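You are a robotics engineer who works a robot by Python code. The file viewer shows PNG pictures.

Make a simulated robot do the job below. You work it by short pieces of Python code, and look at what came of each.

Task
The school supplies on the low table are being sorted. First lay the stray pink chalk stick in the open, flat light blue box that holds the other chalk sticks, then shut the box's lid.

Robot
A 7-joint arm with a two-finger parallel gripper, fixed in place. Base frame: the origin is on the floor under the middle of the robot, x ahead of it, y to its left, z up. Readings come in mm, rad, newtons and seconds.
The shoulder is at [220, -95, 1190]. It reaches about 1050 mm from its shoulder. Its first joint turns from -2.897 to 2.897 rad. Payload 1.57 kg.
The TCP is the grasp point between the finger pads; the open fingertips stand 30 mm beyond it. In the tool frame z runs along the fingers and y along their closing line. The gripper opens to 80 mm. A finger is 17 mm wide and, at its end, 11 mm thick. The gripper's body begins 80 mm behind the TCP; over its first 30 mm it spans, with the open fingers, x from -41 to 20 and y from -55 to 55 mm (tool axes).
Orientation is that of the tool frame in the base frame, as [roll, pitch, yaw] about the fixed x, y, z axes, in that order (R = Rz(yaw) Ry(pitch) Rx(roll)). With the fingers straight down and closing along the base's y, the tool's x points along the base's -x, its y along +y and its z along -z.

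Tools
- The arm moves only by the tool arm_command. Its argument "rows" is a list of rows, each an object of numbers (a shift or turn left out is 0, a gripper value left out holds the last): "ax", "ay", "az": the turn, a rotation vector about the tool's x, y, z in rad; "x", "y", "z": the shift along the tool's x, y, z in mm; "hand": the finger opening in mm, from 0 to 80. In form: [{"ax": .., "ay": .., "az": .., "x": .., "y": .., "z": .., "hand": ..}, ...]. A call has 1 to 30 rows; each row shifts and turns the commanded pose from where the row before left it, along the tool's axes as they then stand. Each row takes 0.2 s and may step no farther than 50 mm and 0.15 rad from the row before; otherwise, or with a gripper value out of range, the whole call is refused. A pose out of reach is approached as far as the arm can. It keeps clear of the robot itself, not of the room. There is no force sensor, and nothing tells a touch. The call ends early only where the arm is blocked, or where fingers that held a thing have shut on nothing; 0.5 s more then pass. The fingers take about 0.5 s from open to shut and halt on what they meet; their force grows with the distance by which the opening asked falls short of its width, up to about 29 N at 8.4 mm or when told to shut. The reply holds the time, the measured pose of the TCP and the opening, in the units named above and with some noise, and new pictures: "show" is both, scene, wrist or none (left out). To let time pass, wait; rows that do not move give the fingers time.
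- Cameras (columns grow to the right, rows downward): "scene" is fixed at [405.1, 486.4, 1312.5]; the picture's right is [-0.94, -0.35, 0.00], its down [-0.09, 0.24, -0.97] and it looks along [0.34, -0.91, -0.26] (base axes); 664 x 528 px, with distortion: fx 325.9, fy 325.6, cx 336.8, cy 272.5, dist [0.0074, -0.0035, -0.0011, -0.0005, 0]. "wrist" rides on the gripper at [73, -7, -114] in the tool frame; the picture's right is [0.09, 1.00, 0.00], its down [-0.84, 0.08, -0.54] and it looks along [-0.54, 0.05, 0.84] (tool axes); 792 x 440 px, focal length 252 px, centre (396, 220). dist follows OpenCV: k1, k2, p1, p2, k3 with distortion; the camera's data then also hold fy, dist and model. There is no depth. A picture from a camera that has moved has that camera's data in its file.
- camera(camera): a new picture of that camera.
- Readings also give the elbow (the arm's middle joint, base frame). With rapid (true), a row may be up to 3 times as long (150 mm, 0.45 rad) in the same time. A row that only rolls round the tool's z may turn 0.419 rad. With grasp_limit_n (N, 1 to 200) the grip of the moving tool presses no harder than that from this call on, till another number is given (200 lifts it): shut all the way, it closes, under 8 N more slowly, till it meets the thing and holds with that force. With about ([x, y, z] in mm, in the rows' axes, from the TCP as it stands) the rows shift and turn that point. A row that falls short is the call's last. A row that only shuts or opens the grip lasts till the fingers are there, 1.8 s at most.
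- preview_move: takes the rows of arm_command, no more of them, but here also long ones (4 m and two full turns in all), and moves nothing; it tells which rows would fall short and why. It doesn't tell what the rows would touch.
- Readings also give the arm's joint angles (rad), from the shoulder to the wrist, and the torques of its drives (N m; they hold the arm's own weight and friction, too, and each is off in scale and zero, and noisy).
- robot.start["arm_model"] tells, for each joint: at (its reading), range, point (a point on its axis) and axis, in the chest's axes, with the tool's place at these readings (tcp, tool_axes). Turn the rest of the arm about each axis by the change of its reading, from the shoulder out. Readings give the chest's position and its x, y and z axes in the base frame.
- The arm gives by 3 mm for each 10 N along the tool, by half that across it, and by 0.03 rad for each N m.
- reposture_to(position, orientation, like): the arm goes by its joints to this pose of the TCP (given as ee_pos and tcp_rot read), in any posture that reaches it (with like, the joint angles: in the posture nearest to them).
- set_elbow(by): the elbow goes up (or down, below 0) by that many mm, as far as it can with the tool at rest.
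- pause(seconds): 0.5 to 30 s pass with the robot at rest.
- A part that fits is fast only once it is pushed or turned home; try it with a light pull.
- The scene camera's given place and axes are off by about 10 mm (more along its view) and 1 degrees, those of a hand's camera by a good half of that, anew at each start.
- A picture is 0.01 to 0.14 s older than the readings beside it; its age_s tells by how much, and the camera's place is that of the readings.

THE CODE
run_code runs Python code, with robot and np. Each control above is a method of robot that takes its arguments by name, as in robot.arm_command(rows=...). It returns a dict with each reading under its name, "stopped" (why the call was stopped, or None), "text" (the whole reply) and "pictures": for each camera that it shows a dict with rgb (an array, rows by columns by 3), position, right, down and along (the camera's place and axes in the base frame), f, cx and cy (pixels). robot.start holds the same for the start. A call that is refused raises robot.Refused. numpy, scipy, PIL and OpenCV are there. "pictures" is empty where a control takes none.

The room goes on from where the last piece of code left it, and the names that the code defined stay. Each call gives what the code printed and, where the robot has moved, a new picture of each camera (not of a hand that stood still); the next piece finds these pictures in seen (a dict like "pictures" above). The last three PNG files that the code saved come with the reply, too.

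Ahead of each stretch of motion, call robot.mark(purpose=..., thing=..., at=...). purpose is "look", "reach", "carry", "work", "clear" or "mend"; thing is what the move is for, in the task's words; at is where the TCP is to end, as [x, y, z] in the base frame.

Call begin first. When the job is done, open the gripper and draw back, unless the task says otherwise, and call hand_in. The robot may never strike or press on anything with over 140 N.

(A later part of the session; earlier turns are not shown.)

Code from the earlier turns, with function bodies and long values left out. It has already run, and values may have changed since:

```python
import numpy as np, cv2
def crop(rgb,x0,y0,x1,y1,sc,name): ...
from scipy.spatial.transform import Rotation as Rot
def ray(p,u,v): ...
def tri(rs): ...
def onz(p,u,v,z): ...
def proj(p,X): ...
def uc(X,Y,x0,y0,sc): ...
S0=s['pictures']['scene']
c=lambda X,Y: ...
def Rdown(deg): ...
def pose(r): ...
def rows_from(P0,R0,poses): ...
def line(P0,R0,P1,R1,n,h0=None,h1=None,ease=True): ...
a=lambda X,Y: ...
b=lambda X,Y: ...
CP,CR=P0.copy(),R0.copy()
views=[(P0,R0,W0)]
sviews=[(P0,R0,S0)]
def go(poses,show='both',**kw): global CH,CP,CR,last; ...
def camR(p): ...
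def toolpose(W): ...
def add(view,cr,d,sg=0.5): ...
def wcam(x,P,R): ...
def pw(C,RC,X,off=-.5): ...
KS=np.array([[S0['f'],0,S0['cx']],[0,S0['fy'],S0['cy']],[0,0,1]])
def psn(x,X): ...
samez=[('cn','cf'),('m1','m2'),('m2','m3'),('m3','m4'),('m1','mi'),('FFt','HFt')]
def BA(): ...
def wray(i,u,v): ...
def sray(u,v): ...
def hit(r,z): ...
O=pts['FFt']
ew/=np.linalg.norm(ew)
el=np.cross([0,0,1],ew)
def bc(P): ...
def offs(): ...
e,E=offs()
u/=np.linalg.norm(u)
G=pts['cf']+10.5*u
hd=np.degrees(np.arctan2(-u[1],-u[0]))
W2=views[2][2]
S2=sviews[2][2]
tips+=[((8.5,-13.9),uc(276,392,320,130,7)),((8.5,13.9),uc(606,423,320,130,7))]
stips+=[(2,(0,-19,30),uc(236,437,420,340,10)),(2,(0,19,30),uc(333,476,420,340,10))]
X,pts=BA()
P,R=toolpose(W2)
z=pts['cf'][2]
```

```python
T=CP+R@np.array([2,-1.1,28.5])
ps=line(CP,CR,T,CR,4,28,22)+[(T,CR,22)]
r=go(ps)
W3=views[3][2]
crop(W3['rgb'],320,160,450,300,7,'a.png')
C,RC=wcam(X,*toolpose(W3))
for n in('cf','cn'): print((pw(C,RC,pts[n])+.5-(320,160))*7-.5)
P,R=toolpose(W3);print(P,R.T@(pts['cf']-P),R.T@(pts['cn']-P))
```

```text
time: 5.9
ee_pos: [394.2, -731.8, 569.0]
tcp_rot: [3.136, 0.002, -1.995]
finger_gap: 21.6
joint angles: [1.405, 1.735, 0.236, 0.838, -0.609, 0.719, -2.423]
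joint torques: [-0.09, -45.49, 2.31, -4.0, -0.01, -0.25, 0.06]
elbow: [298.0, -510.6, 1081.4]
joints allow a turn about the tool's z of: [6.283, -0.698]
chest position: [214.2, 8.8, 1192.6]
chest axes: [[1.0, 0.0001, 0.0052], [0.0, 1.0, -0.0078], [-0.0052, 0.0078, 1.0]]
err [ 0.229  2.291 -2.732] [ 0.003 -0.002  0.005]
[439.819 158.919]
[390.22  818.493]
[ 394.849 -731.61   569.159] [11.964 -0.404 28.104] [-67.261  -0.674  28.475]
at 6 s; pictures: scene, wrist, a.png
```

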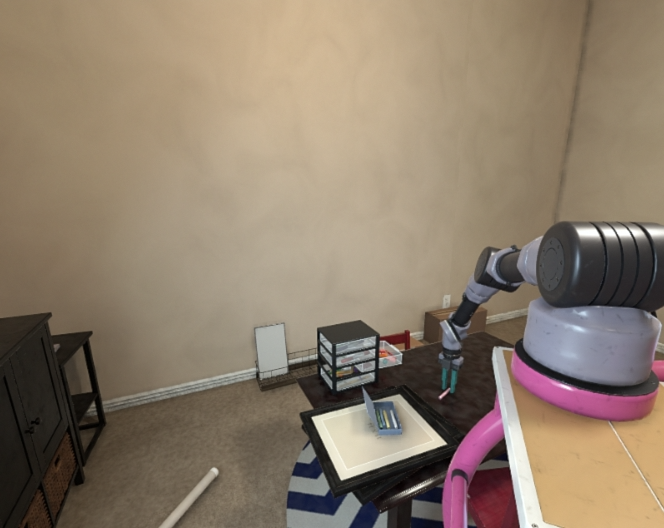

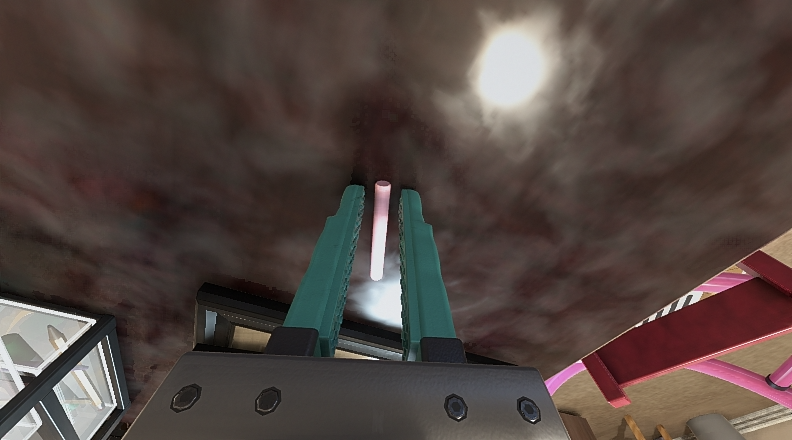

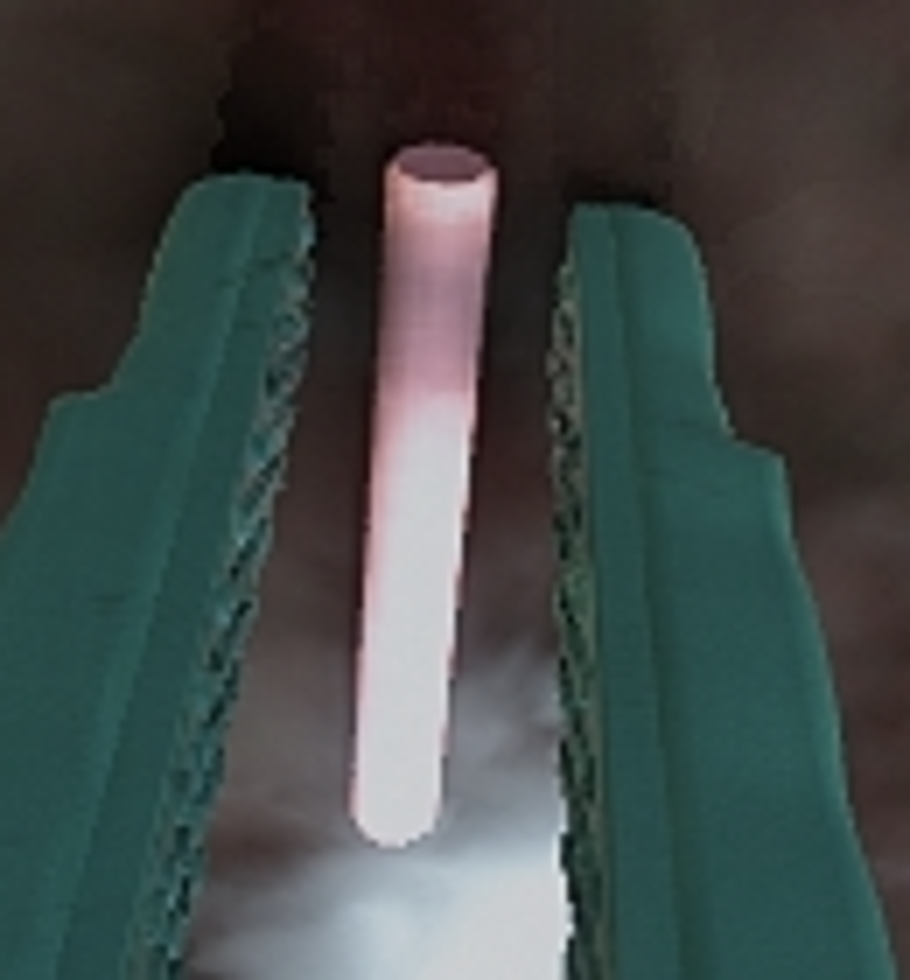

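```python
add(3,(320,160,7),dict(cf=(441,163),cn=(395,820)))
X,pts=BA()
P,R=toolpose(W3);print(P,R.T@(pts['cf']-P),R.T@(pts['cn']-P))
```

```text
cost 20.84550746575942 134 74 max 2.0021908989365067 97
[  2.931   8.009   5.427  -0.01    0.002   0.      4.576 -12.892  -9.832
   0.011   0.001  -0.     -0.792  -0.452]
[0.542 0.602 0.949 0.003 0.004 0.003 5.809 7.552 5.901 0.005 0.004 0.005
 0.806 0.147]
FFb [ 570.9 -512.5  577.9] [1.7 1.7 2.1]
FFt [ 571.7 -511.9  594.9] [1.5 1.5 1.6]
HFt [ 636. -485.  595.] [2.  1.8 1.7]
LF [ 670.1 -470.6  657.8] [2.6 1.8 2.2]
cf [ 390.2 -742.5  541.2] [0.5 0.6 1.5]
cn [ 422.9 -670.4  540.8] [0.6 1.  1.3]
lm [ 554.7 -662.9  547.6] [1.5 1.2 1.9]
m1 [ 561.2 -589.2  576.1] [1.8 1.6 2. ]
m2 [ 387.9 -396.3  576. ] [1.4 1.6 2. ]
m3 [ 638.3 -172.3  575.7] [2.8 3.  2.1]
m4 [ 813.2 -367.3  575.5] [3.3 2.6 2.2]
mi [ 564.4 -551.4  576.3] [1.9 1.6 2. ]
[ 394.849 -731.61   569.159] [11.856 -0.351 27.989] [-67.289  -0.467  28.396]
at 6 s; pictures: none, as the robot has not moved
```

```python
T=CP+R@np.array([1.2,0,2.0])
r=go([(T,CR,16),(T,CR,0)],grasp_limit_n=12)
W4=views[4][2]
crop(W4['rgb'],320,160,450,300,7,'a.png')
P,R=toolpose(W4);print(P,R.T@(pts['cf']-P),R.T@(pts['cn']-P))
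```

```text
time: 7.2
ee_pos: [393.5, -734.2, 566.5]
tcp_rot: [3.138, 0.006, -1.997]
finger_gap: 8.7
joint angles: [1.407, 1.744, 0.241, 0.819, -0.609, 0.733, -2.435]
joint torques: [-0.11, -44.79, 2.63, -4.83, -0.09, -0.39, 0.22]
elbow: [297.6, -508.7, 1073.5]
joints allow a turn about the tool's z of: [6.283, -0.698]
chest position: [214.2, 8.8, 1192.6]
chest axes: [[1.0, 0.0, 0.0052], [0.0, 1.0, -0.0078], [-0.0052, 0.0078, 1.0]]
err [ 0.027  0.982 -3.232] [ 0.006 -0.006  0.003]
[ 395.374 -733.943  567.392] [10.061  1.    26.186] [-69.082   1.158  26.937]
at 7 s; pictures: scene, wrist, a.png
```

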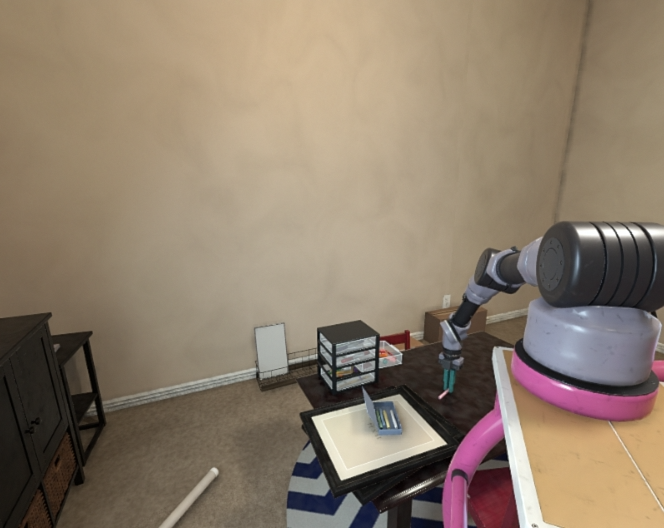

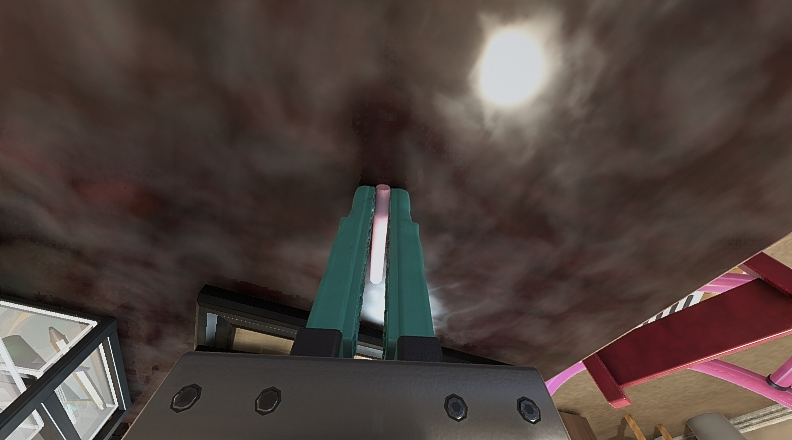

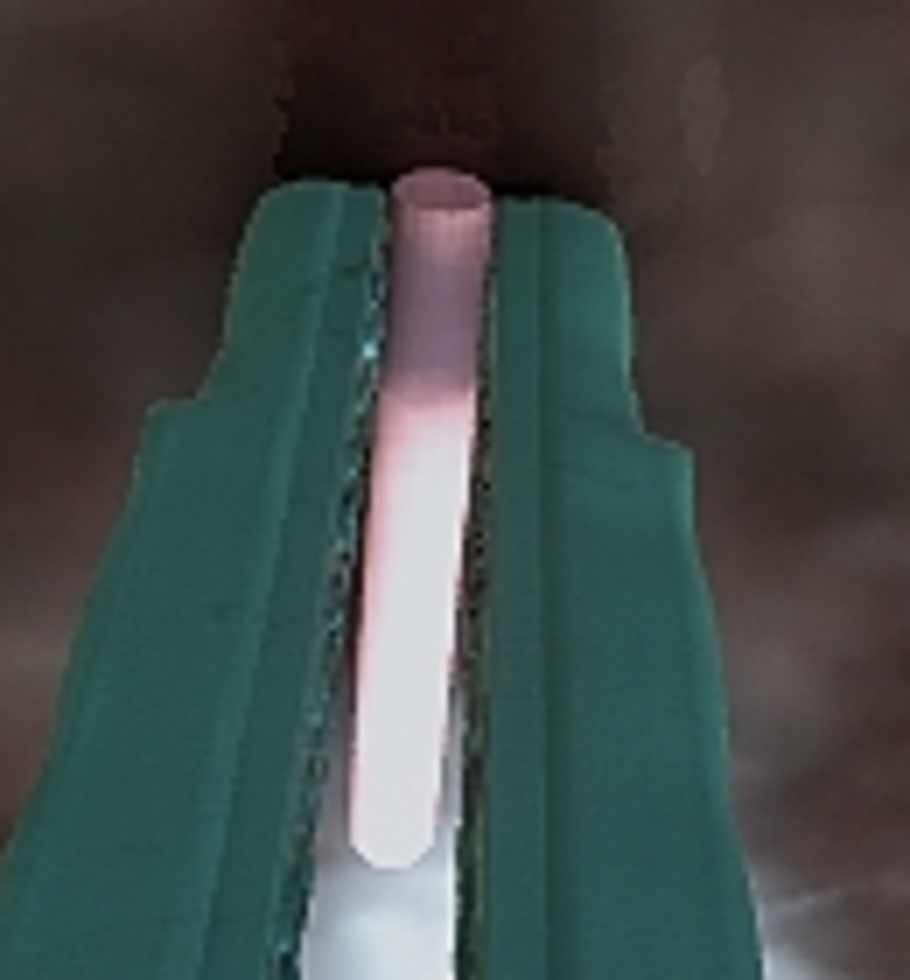

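```python
O=pts['FFt'].copy();ew=pts['HFt']-O;ew[2]=0;ew/=np.linalg.norm(ew);el=np.cross([0,0,1],ew)
def B(w,l,z): p=O+w*ew+l*el;p[2]=z;return p
hb=np.degrees(np.arctan2(-el[1],-el[0]));print(hb)
e=np.array([1,1,-3.]);E=Rot.from_rotvec([0.002,-0.004,0.002]).as_matrix()
def bez(cp,R0,R1,n,h0=None,h1=None,r0=0.,r1=1.):
    cp=np.array(cp,float);tt=np.linspace(0,1,400)
    def f(t):
        q=cp.copy()
        while len(q)>1:q=q[:-1]*(1-t)+q[1:]*t
        return q[0]
    pp=np.array([f(t) for t in tt]);L=np.r_[0,np.cumsum(np.linalg.norm(np.diff(pp,axis=0),axis=1))]
    w=Rot.from_matrix(R0.T@R1).as_rotvec();out=[]
    for i in range(1,n+1):
        t=i/n;sN=.3*t+.7*(3*t*t-2*t**3);k=np.clip((t-r0)/(r1-r0),0,1);k=.6*k+.4*(3*k*k-2*k**3)
        out.append((f(np.interp(sN*L[-1],L,tt)),R0@Rot.from_rotvec(w*k).as_matrix(),None if h1 is None else h0+(h1-h0)*k))
    return out
T=B(23.3,16,662)-e;RB=E.T@Rdown(hb)
ps=bez([CP,CP+[0,0,150],T+[-60,-75,50],T],CP,RB,13,r0=.15)
rows=rows_from(CP,CR,ps)
for p,rw in zip(ps,rows):print(p[0],round(np.linalg.norm([rw['x'],rw['y'],rw['z']]),1),round(rw['az'],3))
pv=robot.preview_move(rows=rows_from(CP,CR,ps+[(B(23.3,16,608)-e,RB,None)]))['text'];print(pv)
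if 'every row is in reach' in pv:
    robot.mark(purpose='carry',thing='pink chalk stick',at=[float(v) for v in B(23.3,16,609)])
    r=go(ps)
    W5=views[5][2]
    crop(W5['rgb'],260,110,460,290,6,'a.png')
    crop(sviews[5][2]['rgb'],340,350,440,450,8,'b.png')
```

```text
-67.35424144123995
Traceback (most recent call last):
  File "code14", line 18, in <module>
    ps=bez([CP,CP+[0,0,150],T+[-60,-75,50],T],CP,RB,13,r0=.15)
  File "code14", line 12, in bez
    w=Rot.from_matrix(R0.T@R1).as_rotvec();out=[]
      ~~~~~~~~~~~~~~~^^^^^^^^^
ValueError: Expected `matrix` to have shape (3, 3) or (N, 3, 3), got (3,)
at 7 s; pictures: none, as the robot has not moved
```

```python
ps=bez([CP,CP+[0,0,150],T+[-60,-75,50],T],CR,RB,13,r0=.15)
rows=rows_from(CP,CR,ps)
for p,rw in zip(ps,rows):print(p[0],round(np.linalg.norm([rw['x'],rw['y'],rw['z']]),1),round(rw['az'],3))
pv=robot.preview_move(rows=rows_from(CP,CR,ps+[(B(23.3,16,608)-e,RB,None)]))['text'];print(pv)
if 'every row is in reach' in pv:
    robot.mark(purpose='carry',thing='pink chalk stick',at=[float(v) for v in B(23.3,16,609)])
    r=go(ps)
    W5=views[5][2]
    crop(W5['rgb'],260,110,460,290,6,'a.png')
    crop(sviews[5][2]['rgb'],340,350,440,450,8,'b.png')
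```

```text
[ 393.846 -734.701  583.183] 13.5 0.0
[ 396.173 -731.7    604.411] 21.6 -0.002
[ 402.846 -723.101  630.378] 28.2 -0.053
[ 415.861 -706.341  656.002] 33.3 -0.066
[ 434.865 -681.896  676.223] 37.0 -0.076
[ 457.629 -652.655  689.144] 39.2 -0.083
[ 481.938 -621.482  695.351] 40.0 -0.088
[ 506.129 -590.527  696.114] 39.3 -0.089
[ 528.906 -561.459  692.724] 37.1 -0.088
[ 549.178 -535.674  686.437] 33.4 -0.083
[ 565.984 -514.39   678.598] 28.2 -0.076
[ 578.498 -498.622  670.806] 21.6 -0.065
[ 586.077 -489.125  665.   ] 13.5 -0.052
every row is in reach
time: 10.3
ee_pos: [585.2, -488.2, 662.1]
tcp_rot: [3.135, -0.001, -1.172]
finger_gap: 8.6
joint angles: [0.942, 1.349, 0.154, 1.609, -0.747, 0.288, -2.29]
joint torques: [-0.71, -41.46, 0.85, -2.54, 0.12, -0.16, 0.17]
elbow: [480.7, -441.9, 1248.8]
joints allow a turn about the tool's z of: [6.283, -1.047]
chest position: [214.4, 9.3, 1192.6]
chest axes: [[1.0, 0.0001, 0.005], [0.0, 1.0, -0.0083], [-0.005, 0.0083, 1.0]]
err [-0.877  0.925 -2.9  ] [-0.001  0.002  0.006]
at 10 s; pictures: scene, wrist, a.png, b.png
```

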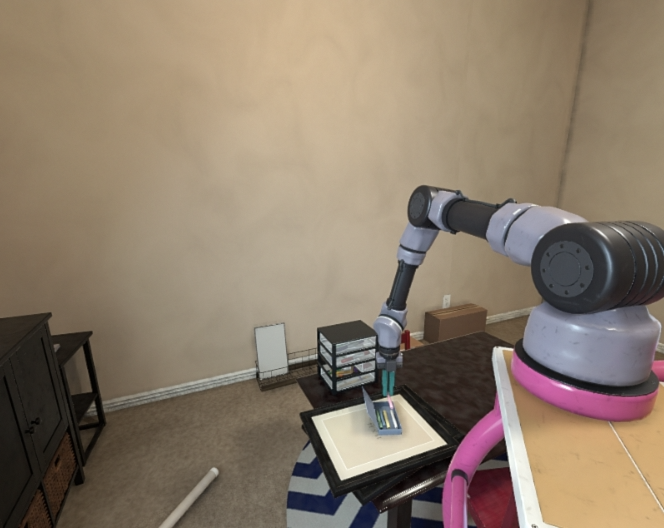

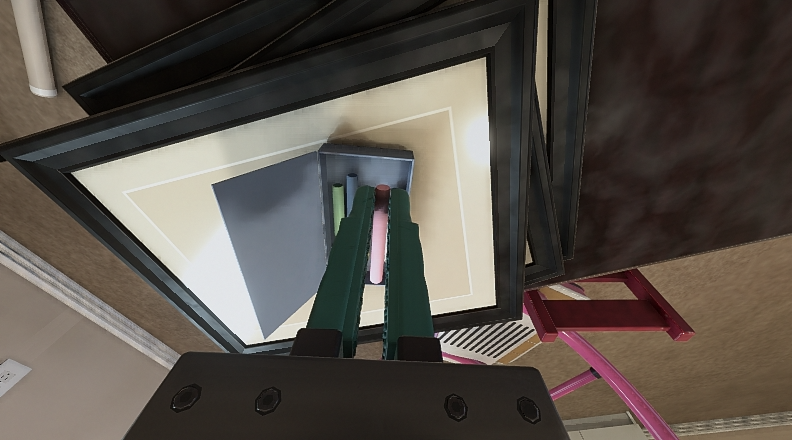

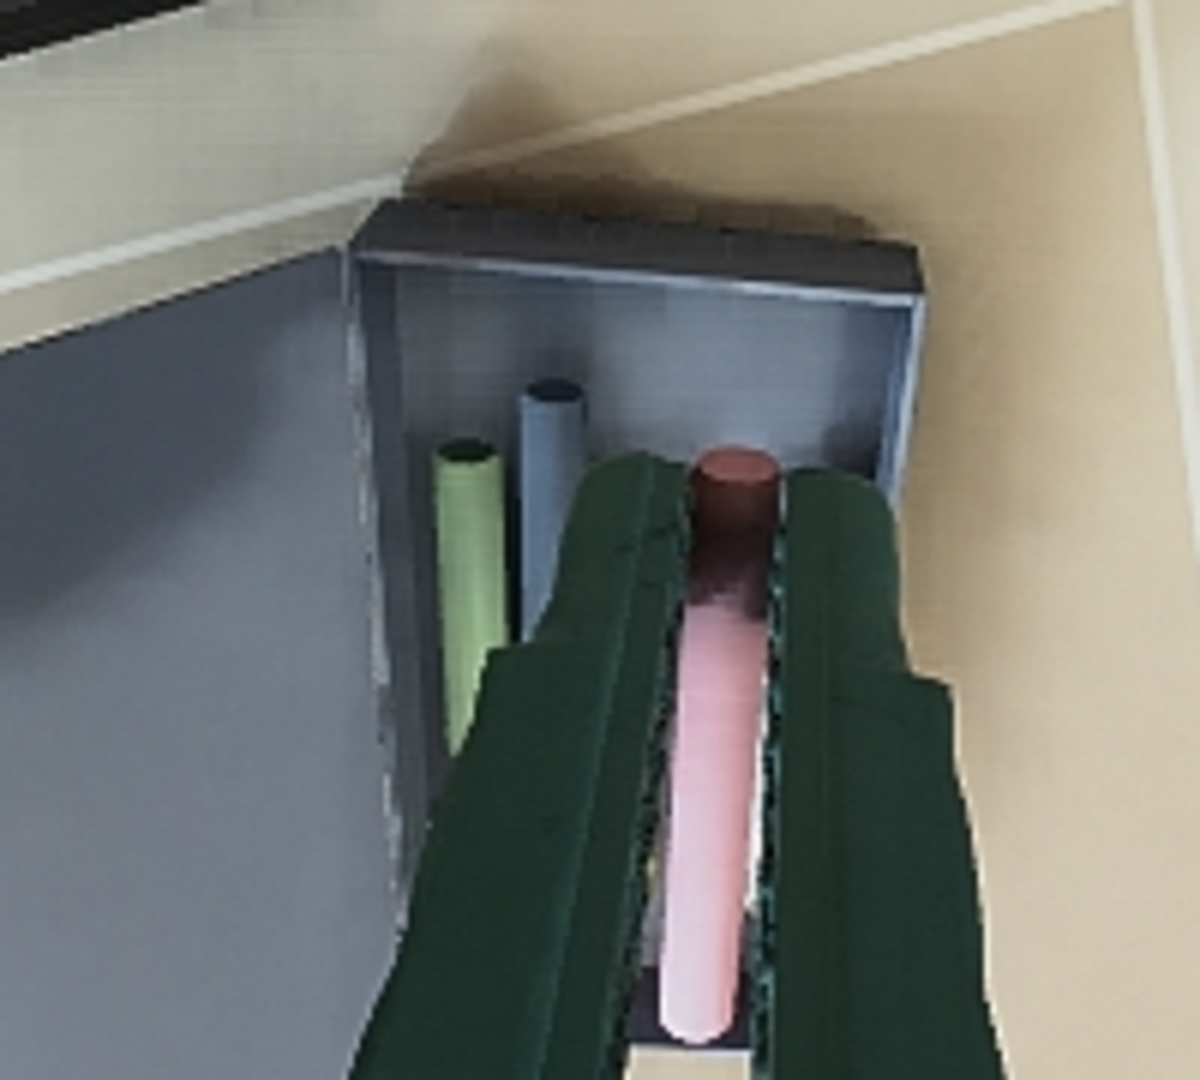

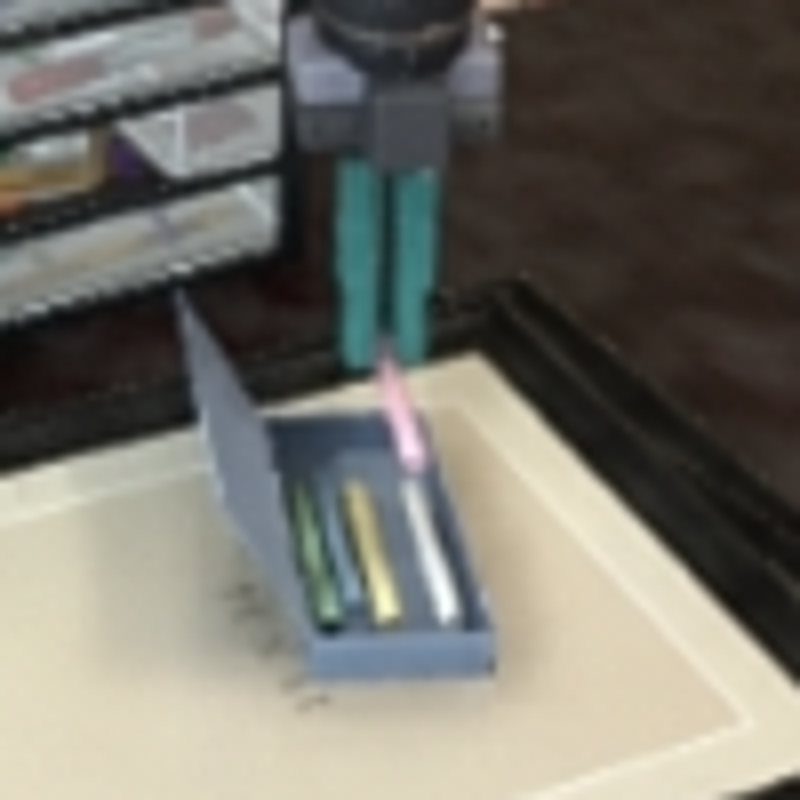

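```python
crop(W5['rgb'],50,140,330,360,4,'a.png')
crop(W5['rgb'],400,40,540,330,4,'b.png')
```

```text
at 10 s; pictures: a.png, b.png
```

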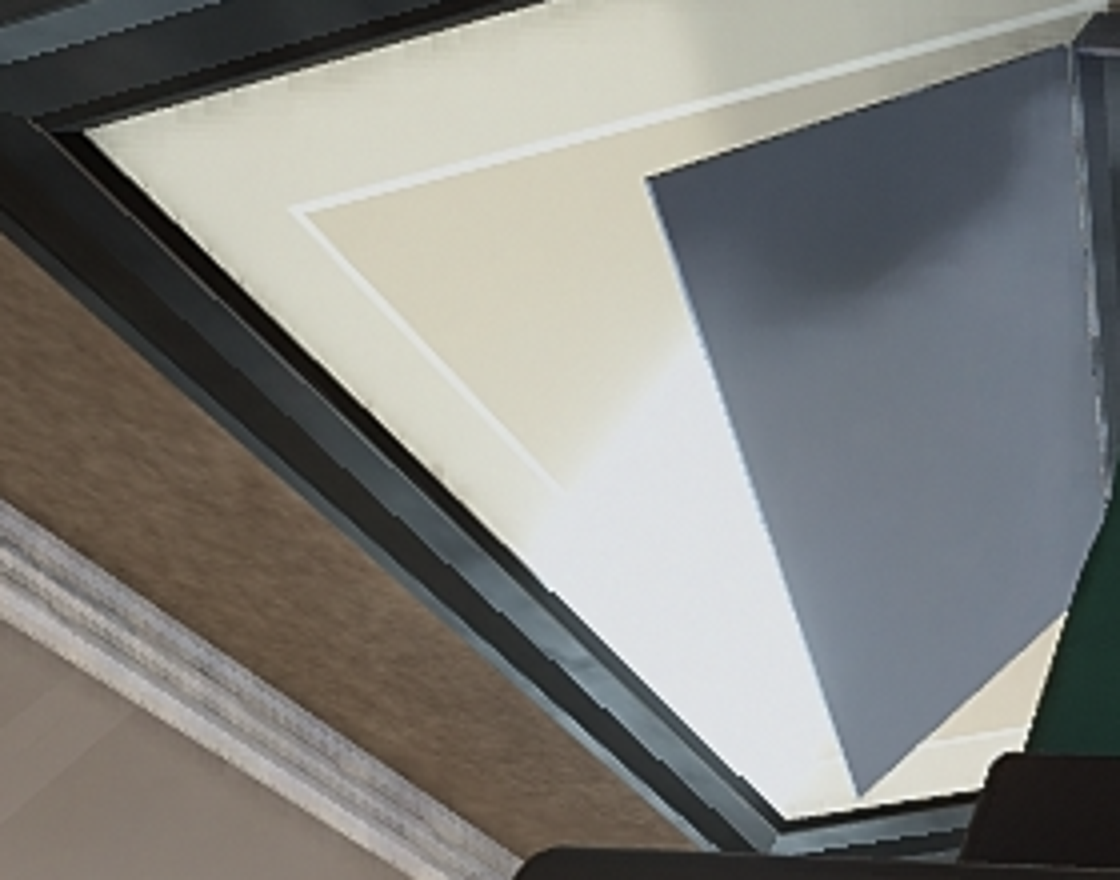

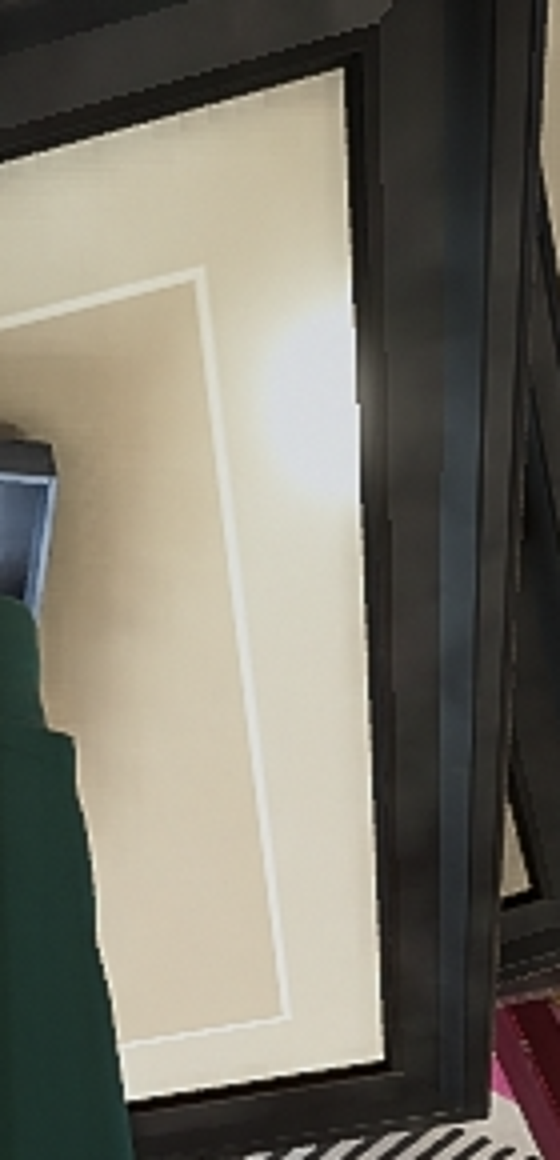

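```python
add(5,(260,110,6),dict(FFt=(925,296),FFb=(917,247),HFt=(347,250),gf=(467,451),bf=(554,391)))
add(0,(370,210,8),dict(gf=(386,438),bf=(339,415)),0.7)
add(5,(50,140,4),dict(LF=(647,178),m4=(84,131),m3=(788,820),LN=(861,797)))
add(5,(400,40,4),dict(m1=(344,68),m2=(385,1059),mi=(200,273)))
add('S',(340,365,8),dict(LN=(224,392)),0.8)
samez+=[('LF','LN'),('gf','bf'),('FFb','mi')]
stips+=[(5,(0,-9.8,30),uc(358,368,340,350,8)),(5,(0,9.8,30),uc(411,366,340,350,8))]
X,pts=BA()
O=pts['FFt'].copy();ew=pts['HFt']-O;ew[2]=0;ew/=np.linalg.norm(ew)
d=pts['LN']-pts['LF'];print(np.degrees(np.arctan2(ew[1],ew[0])),np.degrees(np.arctan2(d[1],d[0]))-90)
el=d*[1,1,0];el/=np.linalg.norm(el);ew=np.cross(el,[0,0,1])
for n in('FFt','FFb','HFt','LF','LN','gf','bf'):print(n,bc(pts[n]))
zc=582.5
for n,(A_,B_) in dict(white=((338,318),(640,246)),yellow=((362,375),(655,305)),blue=((338,415),(632,352)),green=((385,438),(672,370))).items():
    print(n,bc(hit(wray(0,*uc(*A_,370,210,8)),zc)),bc(hit(wray(0,*uc(*B_,370,210,8)),zc)))
for n,(A_,B_) in dict(white=((410,364),(449,495)),yellow=((354,366),(388,495)),blue=((327,355),(354,482)),green=((300,366),(329,497))).items():
    print(n,bc(hit(sray(*uc(*A_,340,365,8)),zc)),bc(hit(sray(*uc(*B_,340,365,8)),zc)))
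print('white edge',bc(hit(wray(5,*uc(750,905,260,110,6)),zc)),'yellow edge',bc(hit(wray(5,*uc(657,870,260,110,6)),zc)),'near wall',bc(hit(wray(5,*uc(690,1050,260,110,6)),O[2])))
P,R=toolpose(W5);print('tcp',bc(P),bc(views[5][0]),bc(P+R@[10,0,26.3]),bc(P+R@[-69,0,27]))
C,RC=wcam(X,np.zeros(3),np.eye(3))
for q in([10,0,26.3],[-69,0,27]):print((pw(C,RC,np.array(q))+.5-(260,110))*6-.5)
```

```text
cost 29.51819251423335 183 95 max 2.207627674553049 145
[  2.891   7.387   4.146  -0.009   0.006  -0.003   1.271 -16.529 -10.825
   0.009  -0.003  -0.004  -1.545  -0.43 ]
[0.455 0.404 1.074 0.002 0.002 0.002 4.805 4.545 5.354 0.004 0.004 0.004
 1.032 0.147]
FFb [ 570.4 -510.1  577.6] [0.6 0.7 1.4]
FFt [ 570.5 -509.9  595.6] [0.6 0.7 1.3]
HFt [ 634.  -482.5  595.8] [0.6 0.8 1.4]
LF [ 668.2 -468.2  657.5] [0.8 1.1 1.4]
LN [ 614.7 -344.3  657.2] [0.8 2.1 1.5]
bf [ 604.8 -471.8  583.9] [0.6 1.  1.9]
cf [ 390.3 -742.2  541. ] [0.4 0.5 1.3]
cn [ 422.7 -669.6  540.8] [0.5 0.7 1.3]
gf [ 611.8 -458.1  583.9] [0.7 1.1 1.9]
lm [ 555.3 -661.4  547.1] [1.3 0.9 1.7]
m1 [ 559.7 -586.6  577.4] [0.6 0.6 1.3]
m2 [ 386.4 -395.4  577.3] [0.9 0.9 1.3]
m3 [ 634.2 -171.   577.2] [1.2 1.6 1.5]
m4 [ 807.7 -363.   577.2] [1.4 1.4 1.6]
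mi [ 562.6 -549.7  577.6] [0.6 0.6 1.3]
23.36381522595913 23.33747082530968
FFt [  0.    0.  595.6]
FFb [ -0.2  -0.1 577.6]
HFt [ 69.2   0.  595.8]
LF [106.2  -0.5 657.5]
LN [106.2 134.5 657.2]
gf [ 58.5  31.2 583.9]
bf [ 46.5  21.4 583.9]
white [ 15.   30.2 582.5] [ 15.6 111.2 582.5]
yellow [ 36.3  31.  582.5] [ 36.4 111.2 582.5]
blue [ 48.4  20.8 582.5] [ 50.6 102.3 582.5]
green [ 60.6  30.9 582.5] [ 60.3 111.3 582.5]
white [ 10.1  27.5 582.5] [ 11.1 105.6 582.5]
yellow [ 33.9  27.8 582.5] [ 34.9 104.5 582.5]
blue [ 44.   20.3 582.5] [ 46.8  96.8 582.5]
green [ 56.5  26.8 582.5] [ 58.2 104.6 582.5]
white edge [ 14.5 113.  582.5] yellow edge [ 30.4 106.4 582.5] near wall [ 23.  134.5 595.6]
tcp [ 21.3  14.  663.3] [ 22.1  14.1 662.1] [ 21.   4. 637.] [ 21.9  83.  636.3]
[739.759 459.559]
[ 696.076 1015.259]
at 10 s; pictures: none, as the robot has not moved
```

```python
e,E=offs();hb=np.degrees(np.arctan2(-el[1],-el[0]));RB=E.T@Rdown(hb)
T=B(22.7,16.5,610.7)-e
robot.mark(purpose='carry',thing='pink chalk stick',at=[float(v) for v in T+e])
ps=bez([CP,T+[0,0,40],T+[0,0,25],T],CR,RB,6,r1=.5)
r=go(ps)
W6=views[6][2]
crop(W6['rgb'],280,140,460,310,6,'a.png')
crop(sviews[6][2]['rgb'],340,350,440,450,8,'b.png')
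P,R=toolpose(W6);print('tcp',bc(P),bc(views[6][0]),bc(P+R@[10,0,26.3]),bc(P+R@[-69,0,27]))
```

```text
time: 11.8
ee_pos: [584.5, -486.5, 610.5]
tcp_rot: [-3.139, -0.002, -1.166]
finger_gap: 8.6
joint angles: [0.939, 1.464, 0.148, 1.513, -0.759, 0.258, -2.281]
joint torques: [-0.34, -42.76, 2.74, -1.6, 0.08, -0.24, 0.24]
elbow: [481.6, -442.2, 1195.8]
joints allow a turn about the tool's z of: [6.283, -1.047]
chest position: [214.4, 9.3, 1192.6]
chest axes: [[1.0, 0.0001, 0.005], [0.0, 1.0, -0.0082], [-0.005, 0.0082, 1.0]]
err [-1.636 -0.065 -2.29 ] [-0.001 -0.002  0.   ]
tcp [ 22.2  16.  610.9] [ 22.1  15.9 610.5] [ 22.3   6.  584.5] [ 22.5  85.  584. ]
at 12 s; pictures: scene, wrist, a.png, b.png
```

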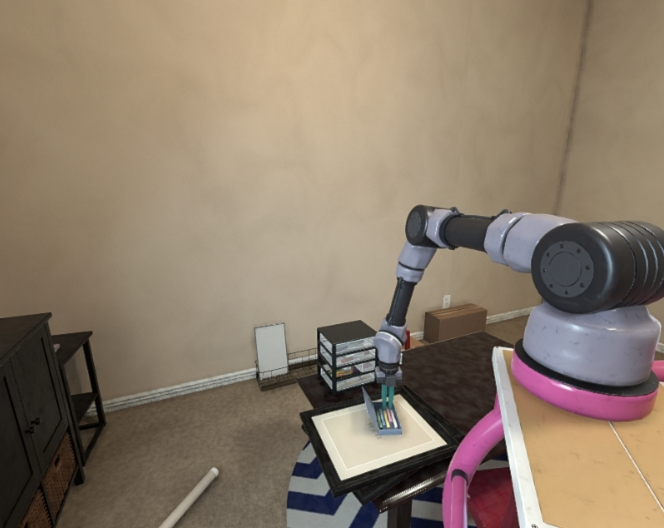

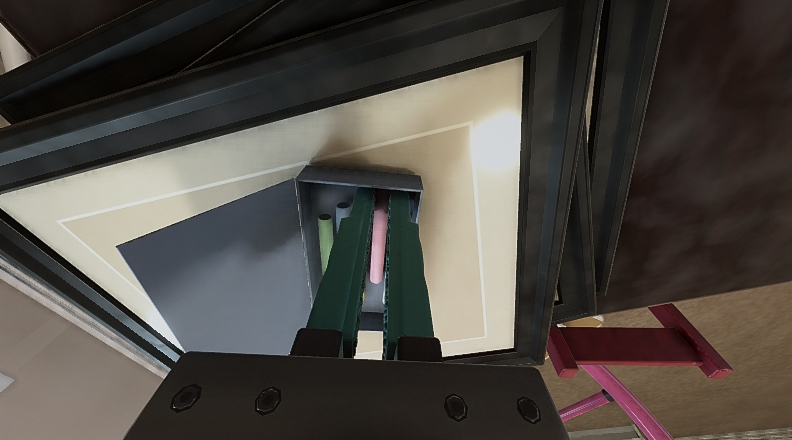

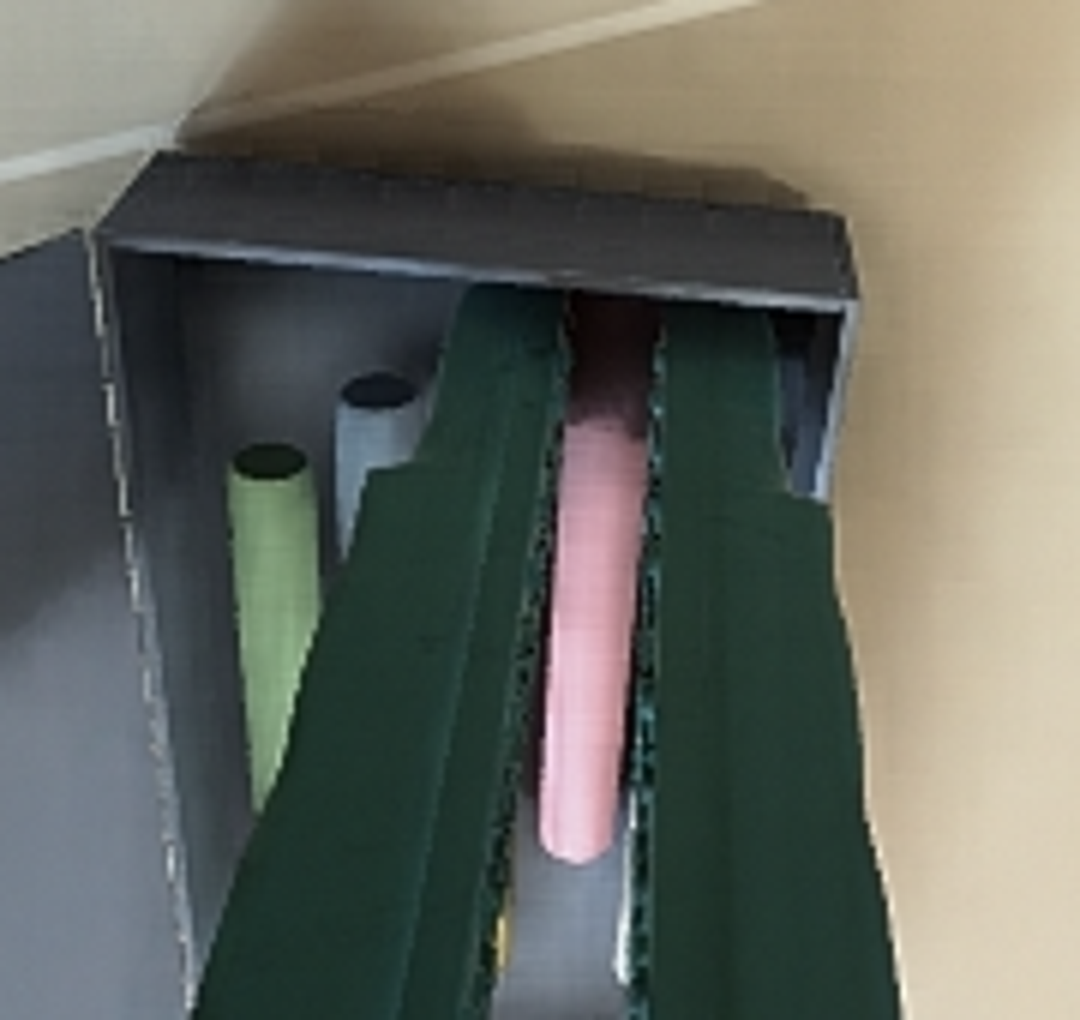

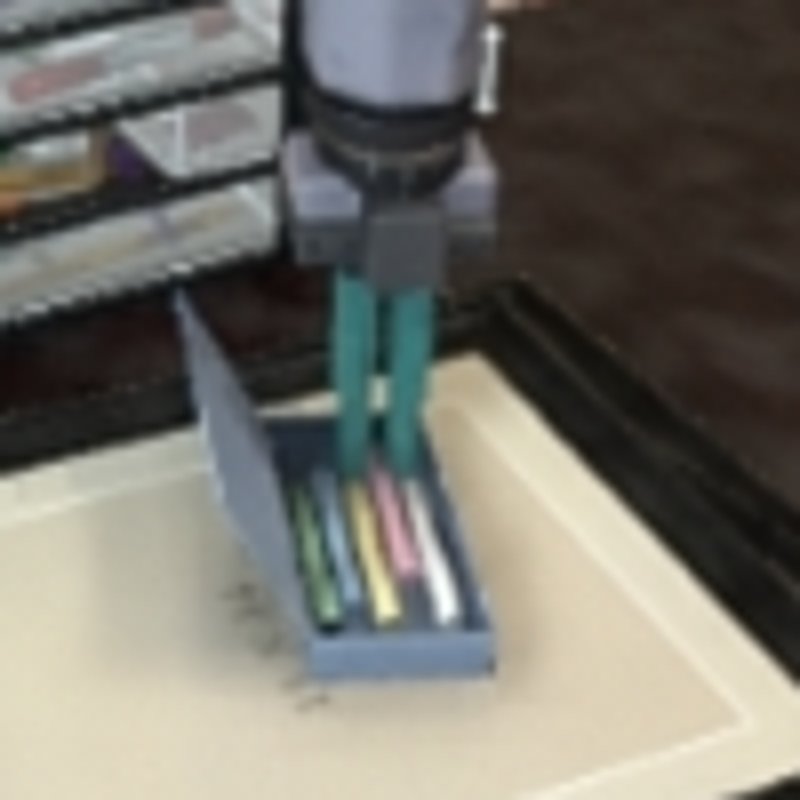

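```python
C,RC=wcam(X,np.zeros(3),np.eye(3))
for q in[(500,197),(560,200),(600,212),(622,235),(630,280),(632,350),(637,410),(645,435),(690,452),(692,520)]:
    u_,v_=uc(*q,320,160,7);d=RC@[(u_-395.5)/252.1,(v_-219.5)/252.1,1];p=C+d*(8.1-C[0])/d[0];print(q,round(p[1]-4.35,1),round(p[2],1))
e,E=offs()
robot.mark(purpose='clear',thing='pink chalk stick',at=[float(v) for v in B(30,22,685)])
T=B(30,22,685)-e
ps=[(CP,CR,14.5),(CP,CR,14.5)]+bez([CP,CP+[0,0,35],CP+[0,0,55],T],CR,CR,5)
r=go(ps)
W7=views[7][2]
crop(W7['rgb'],260,100,460,280,6,'a.png')
crop(sviews[7][2]['rgb'],340,350,440,450,8,'b.png')
```

```text
(500, 197) 0.6 29.1
(560, 200) 5.9 29.5
(600, 212) 9.4 27.9
(622, 235) 11.1 23.9
(630, 280) 11.4 16.0
(632, 350) 10.9 4.9
(637, 410) 10.9 -3.4
(645, 435) 11.3 -6.6
(690, 452) 14.3 -8.3
(692, 520) 13.8 -16.3
time: 14.1
ee_pos: [588.9, -476.7, 683.0]
tcp_rot: [-3.139, -0.004, -1.166]
finger_gap: 14.7
joint angles: [0.932, 1.299, 0.159, 1.669, -0.759, 0.271, -2.255]
joint torques: [0.52, -40.24, 2.51, -1.8, 0.18, -0.12, 0.07]
elbow: [481.7, -436.5, 1270.1]
joints allow a turn about the tool's z of: [6.283, -1.047]
chest position: [214.4, 9.4, 1192.6]
chest axes: [[1.0, 0.0, 0.005], [0.0001, 1.0, -0.0083], [-0.005, 0.0083, 1.0]]
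err [-2.023  1.084 -4.049] [-0.003 -0.003  0.   ]
at 14 s; pictures: scene, wrist, a.png, b.png
```

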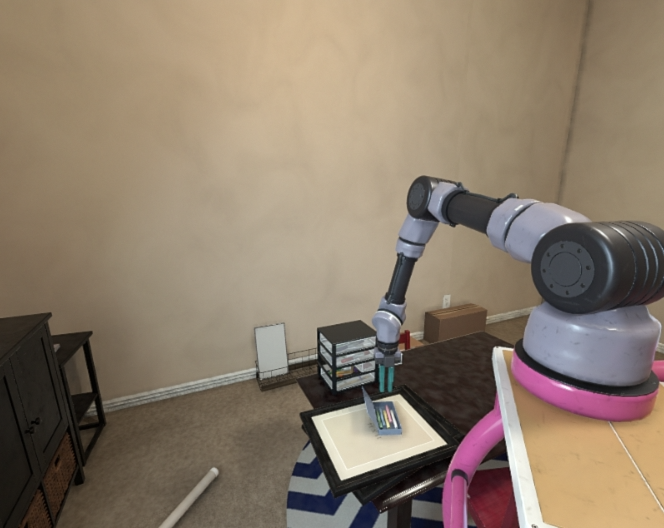

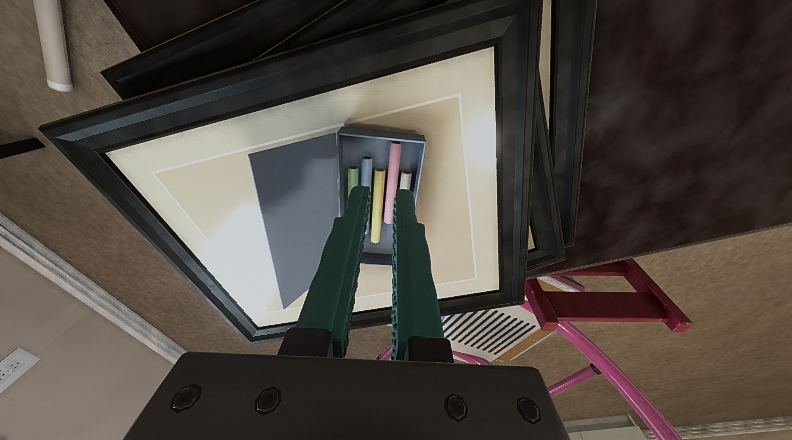

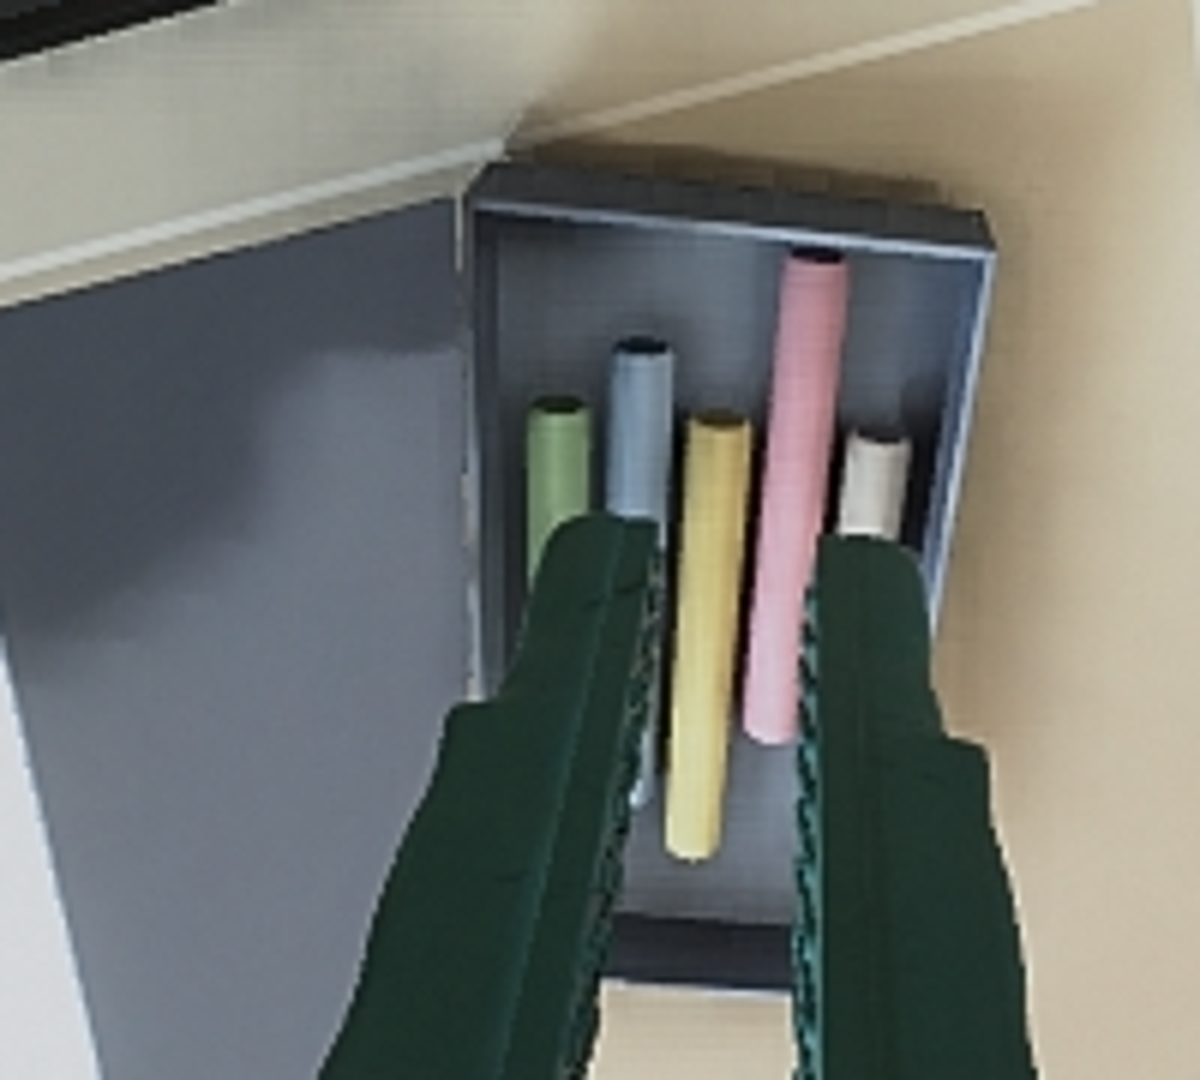

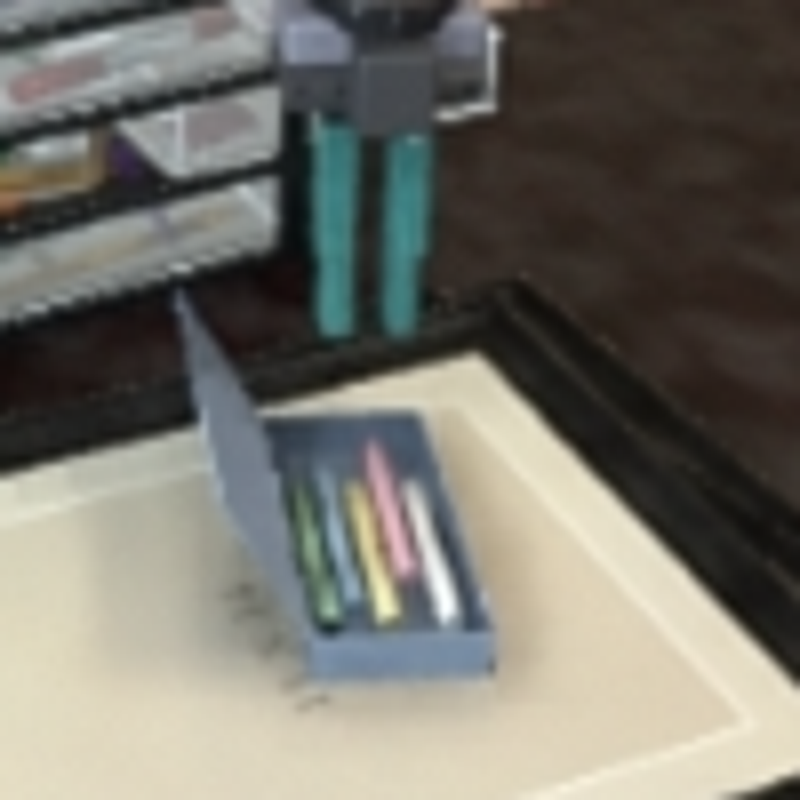

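```python
e,E=offs();print(e)
HW,HZ=70.3,596.4
def lidtcp(th):
    t=np.radians(th)
    if th>=90: return B(HW-71*np.cos(t)+1+18.5,67,HZ+71*np.sin(t)-16+29.5)
    rr=57+3*th/90
    return B(HW-rr*np.cos(t)+6*np.sin(t)+13.5,67,HZ+rr*np.sin(t)+6*np.cos(t)+24.5)
pre=B(132,67,670)
ps=bez([CP,B(50,35,722)-e,B(145,67,735)-e,B(146,67,700)-e,pre-e],CR,CR,8)
for p in ps:print(bc(p[0]+e))
arc=[(lidtcp(t)-e,CR,None) for t in(121,116,110,103,96,89,82,75,68,62)]
for p in arc:print(bc(p[0]+e))
pv=robot.preview_move(rows=rows_from(CP,CR,ps+arc))['text'];print(pv)
pp=np.array([bc(CP+e)]+[bc(p[0]+e) for p in ps]);dm=1e9
for i in range(len(pp)-1):
    for t in np.linspace(0,1,20):
        w_,_,z_=pp[i]*(1-t)+pp[i+1]*t
        dm=min(dm,np.hypot(max(abs(w_-107)-18.5,0),max(z_-30-658,0)))
print('clearance',dm)
if 'every row is in reach' in pv and dm>5:
    robot.mark(purpose='reach',thing="box's lid",at=[float(v) for v in pre])
    r=go(ps,show='wrist')
    robot.mark(purpose='work',thing="box's lid",at=[float(v) for v in arc[-1][0]+e])
    r=go(arc)
    crop(views[-1][2]['rgb'],260,50,500,280,5,'a.png')
    crop(sviews[-1][2]['rgb'],340,350,440,450,8,'b.png')
```

```text
[-1.837  1.012 -3.242]
[ 36.3  26.2 692.2]
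[ 50.2  32.3 703.1]
[ 70.9  40.5 712.2]
[ 95.5  49.7 716.8]
[120.3  58.8 713.9]
[136.5  65.4 698.6]
[135.9  66.9 680.1]
[132.  67. 670.]
[126.4  67.  670.8]
[120.9  67.  673.7]
[114.1  67.  676.6]
[105.8  67.  679.1]
[ 97.2  67.  680.5]
[ 88.8  67.  681. ]
[ 81.4  67.  680.9]
[ 74.2  67.  679.9]
[ 67.2  67.  678.1]
[ 61.4  67.  675.9]
every row is in reach
clearance 6.5
time: 16.1
ee_pos: [666.2, -397.3, 670.5]
tcp_rot: [-3.139, -0.002, -1.166]
finger_gap: 14.7
joint angles: [0.726, 1.333, 0.154, 1.623, -0.716, 0.278, -2.103]
joint torques: [-0.09, -39.92, 1.98, -1.67, 0.03, -0.29, 0.2]
elbow: [543.7, -379.5, 1254.2]
joints allow a turn about the tool's z of: [6.283, -1.222]
chest position: [214.5, 9.7, 1192.6]
chest axes: [[1.0, 0.0003, 0.0049], [-0.0002, 1.0, -0.0085], [-0.005, 0.0085, 1.0]]
err [-0.787 -0.204 -2.742] [-0.001 -0.002  0.   ]
time: 18.6
ee_pos: [601.9, -425.7, 675.2]
tcp_rot: [-3.139, -0.004, -1.166]
finger_gap: 14.7
joint angles: [0.806, 1.295, 0.105, 1.74, -0.747, 0.173, -2.098]
joint torques: [-1.27, -40.06, 1.69, -1.42, 0.09, -0.29, 0.19]
elbow: [520.8, -402.9, 1271.5]
joints allow a turn about the tool's z of: [6.283, -1.396]
chest position: [214.5, 9.5, 1192.6]
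chest axes: [[1.0, 0.0001, 0.005], [-0.0001, 1.0, -0.0084], [-0.005, 0.0084, 1.0]]
err [-0.233 -0.623 -3.912] [-0.003 -0.003  0.   ]
at 19 s; pictures: scene, wrist, a.png, b.png
```

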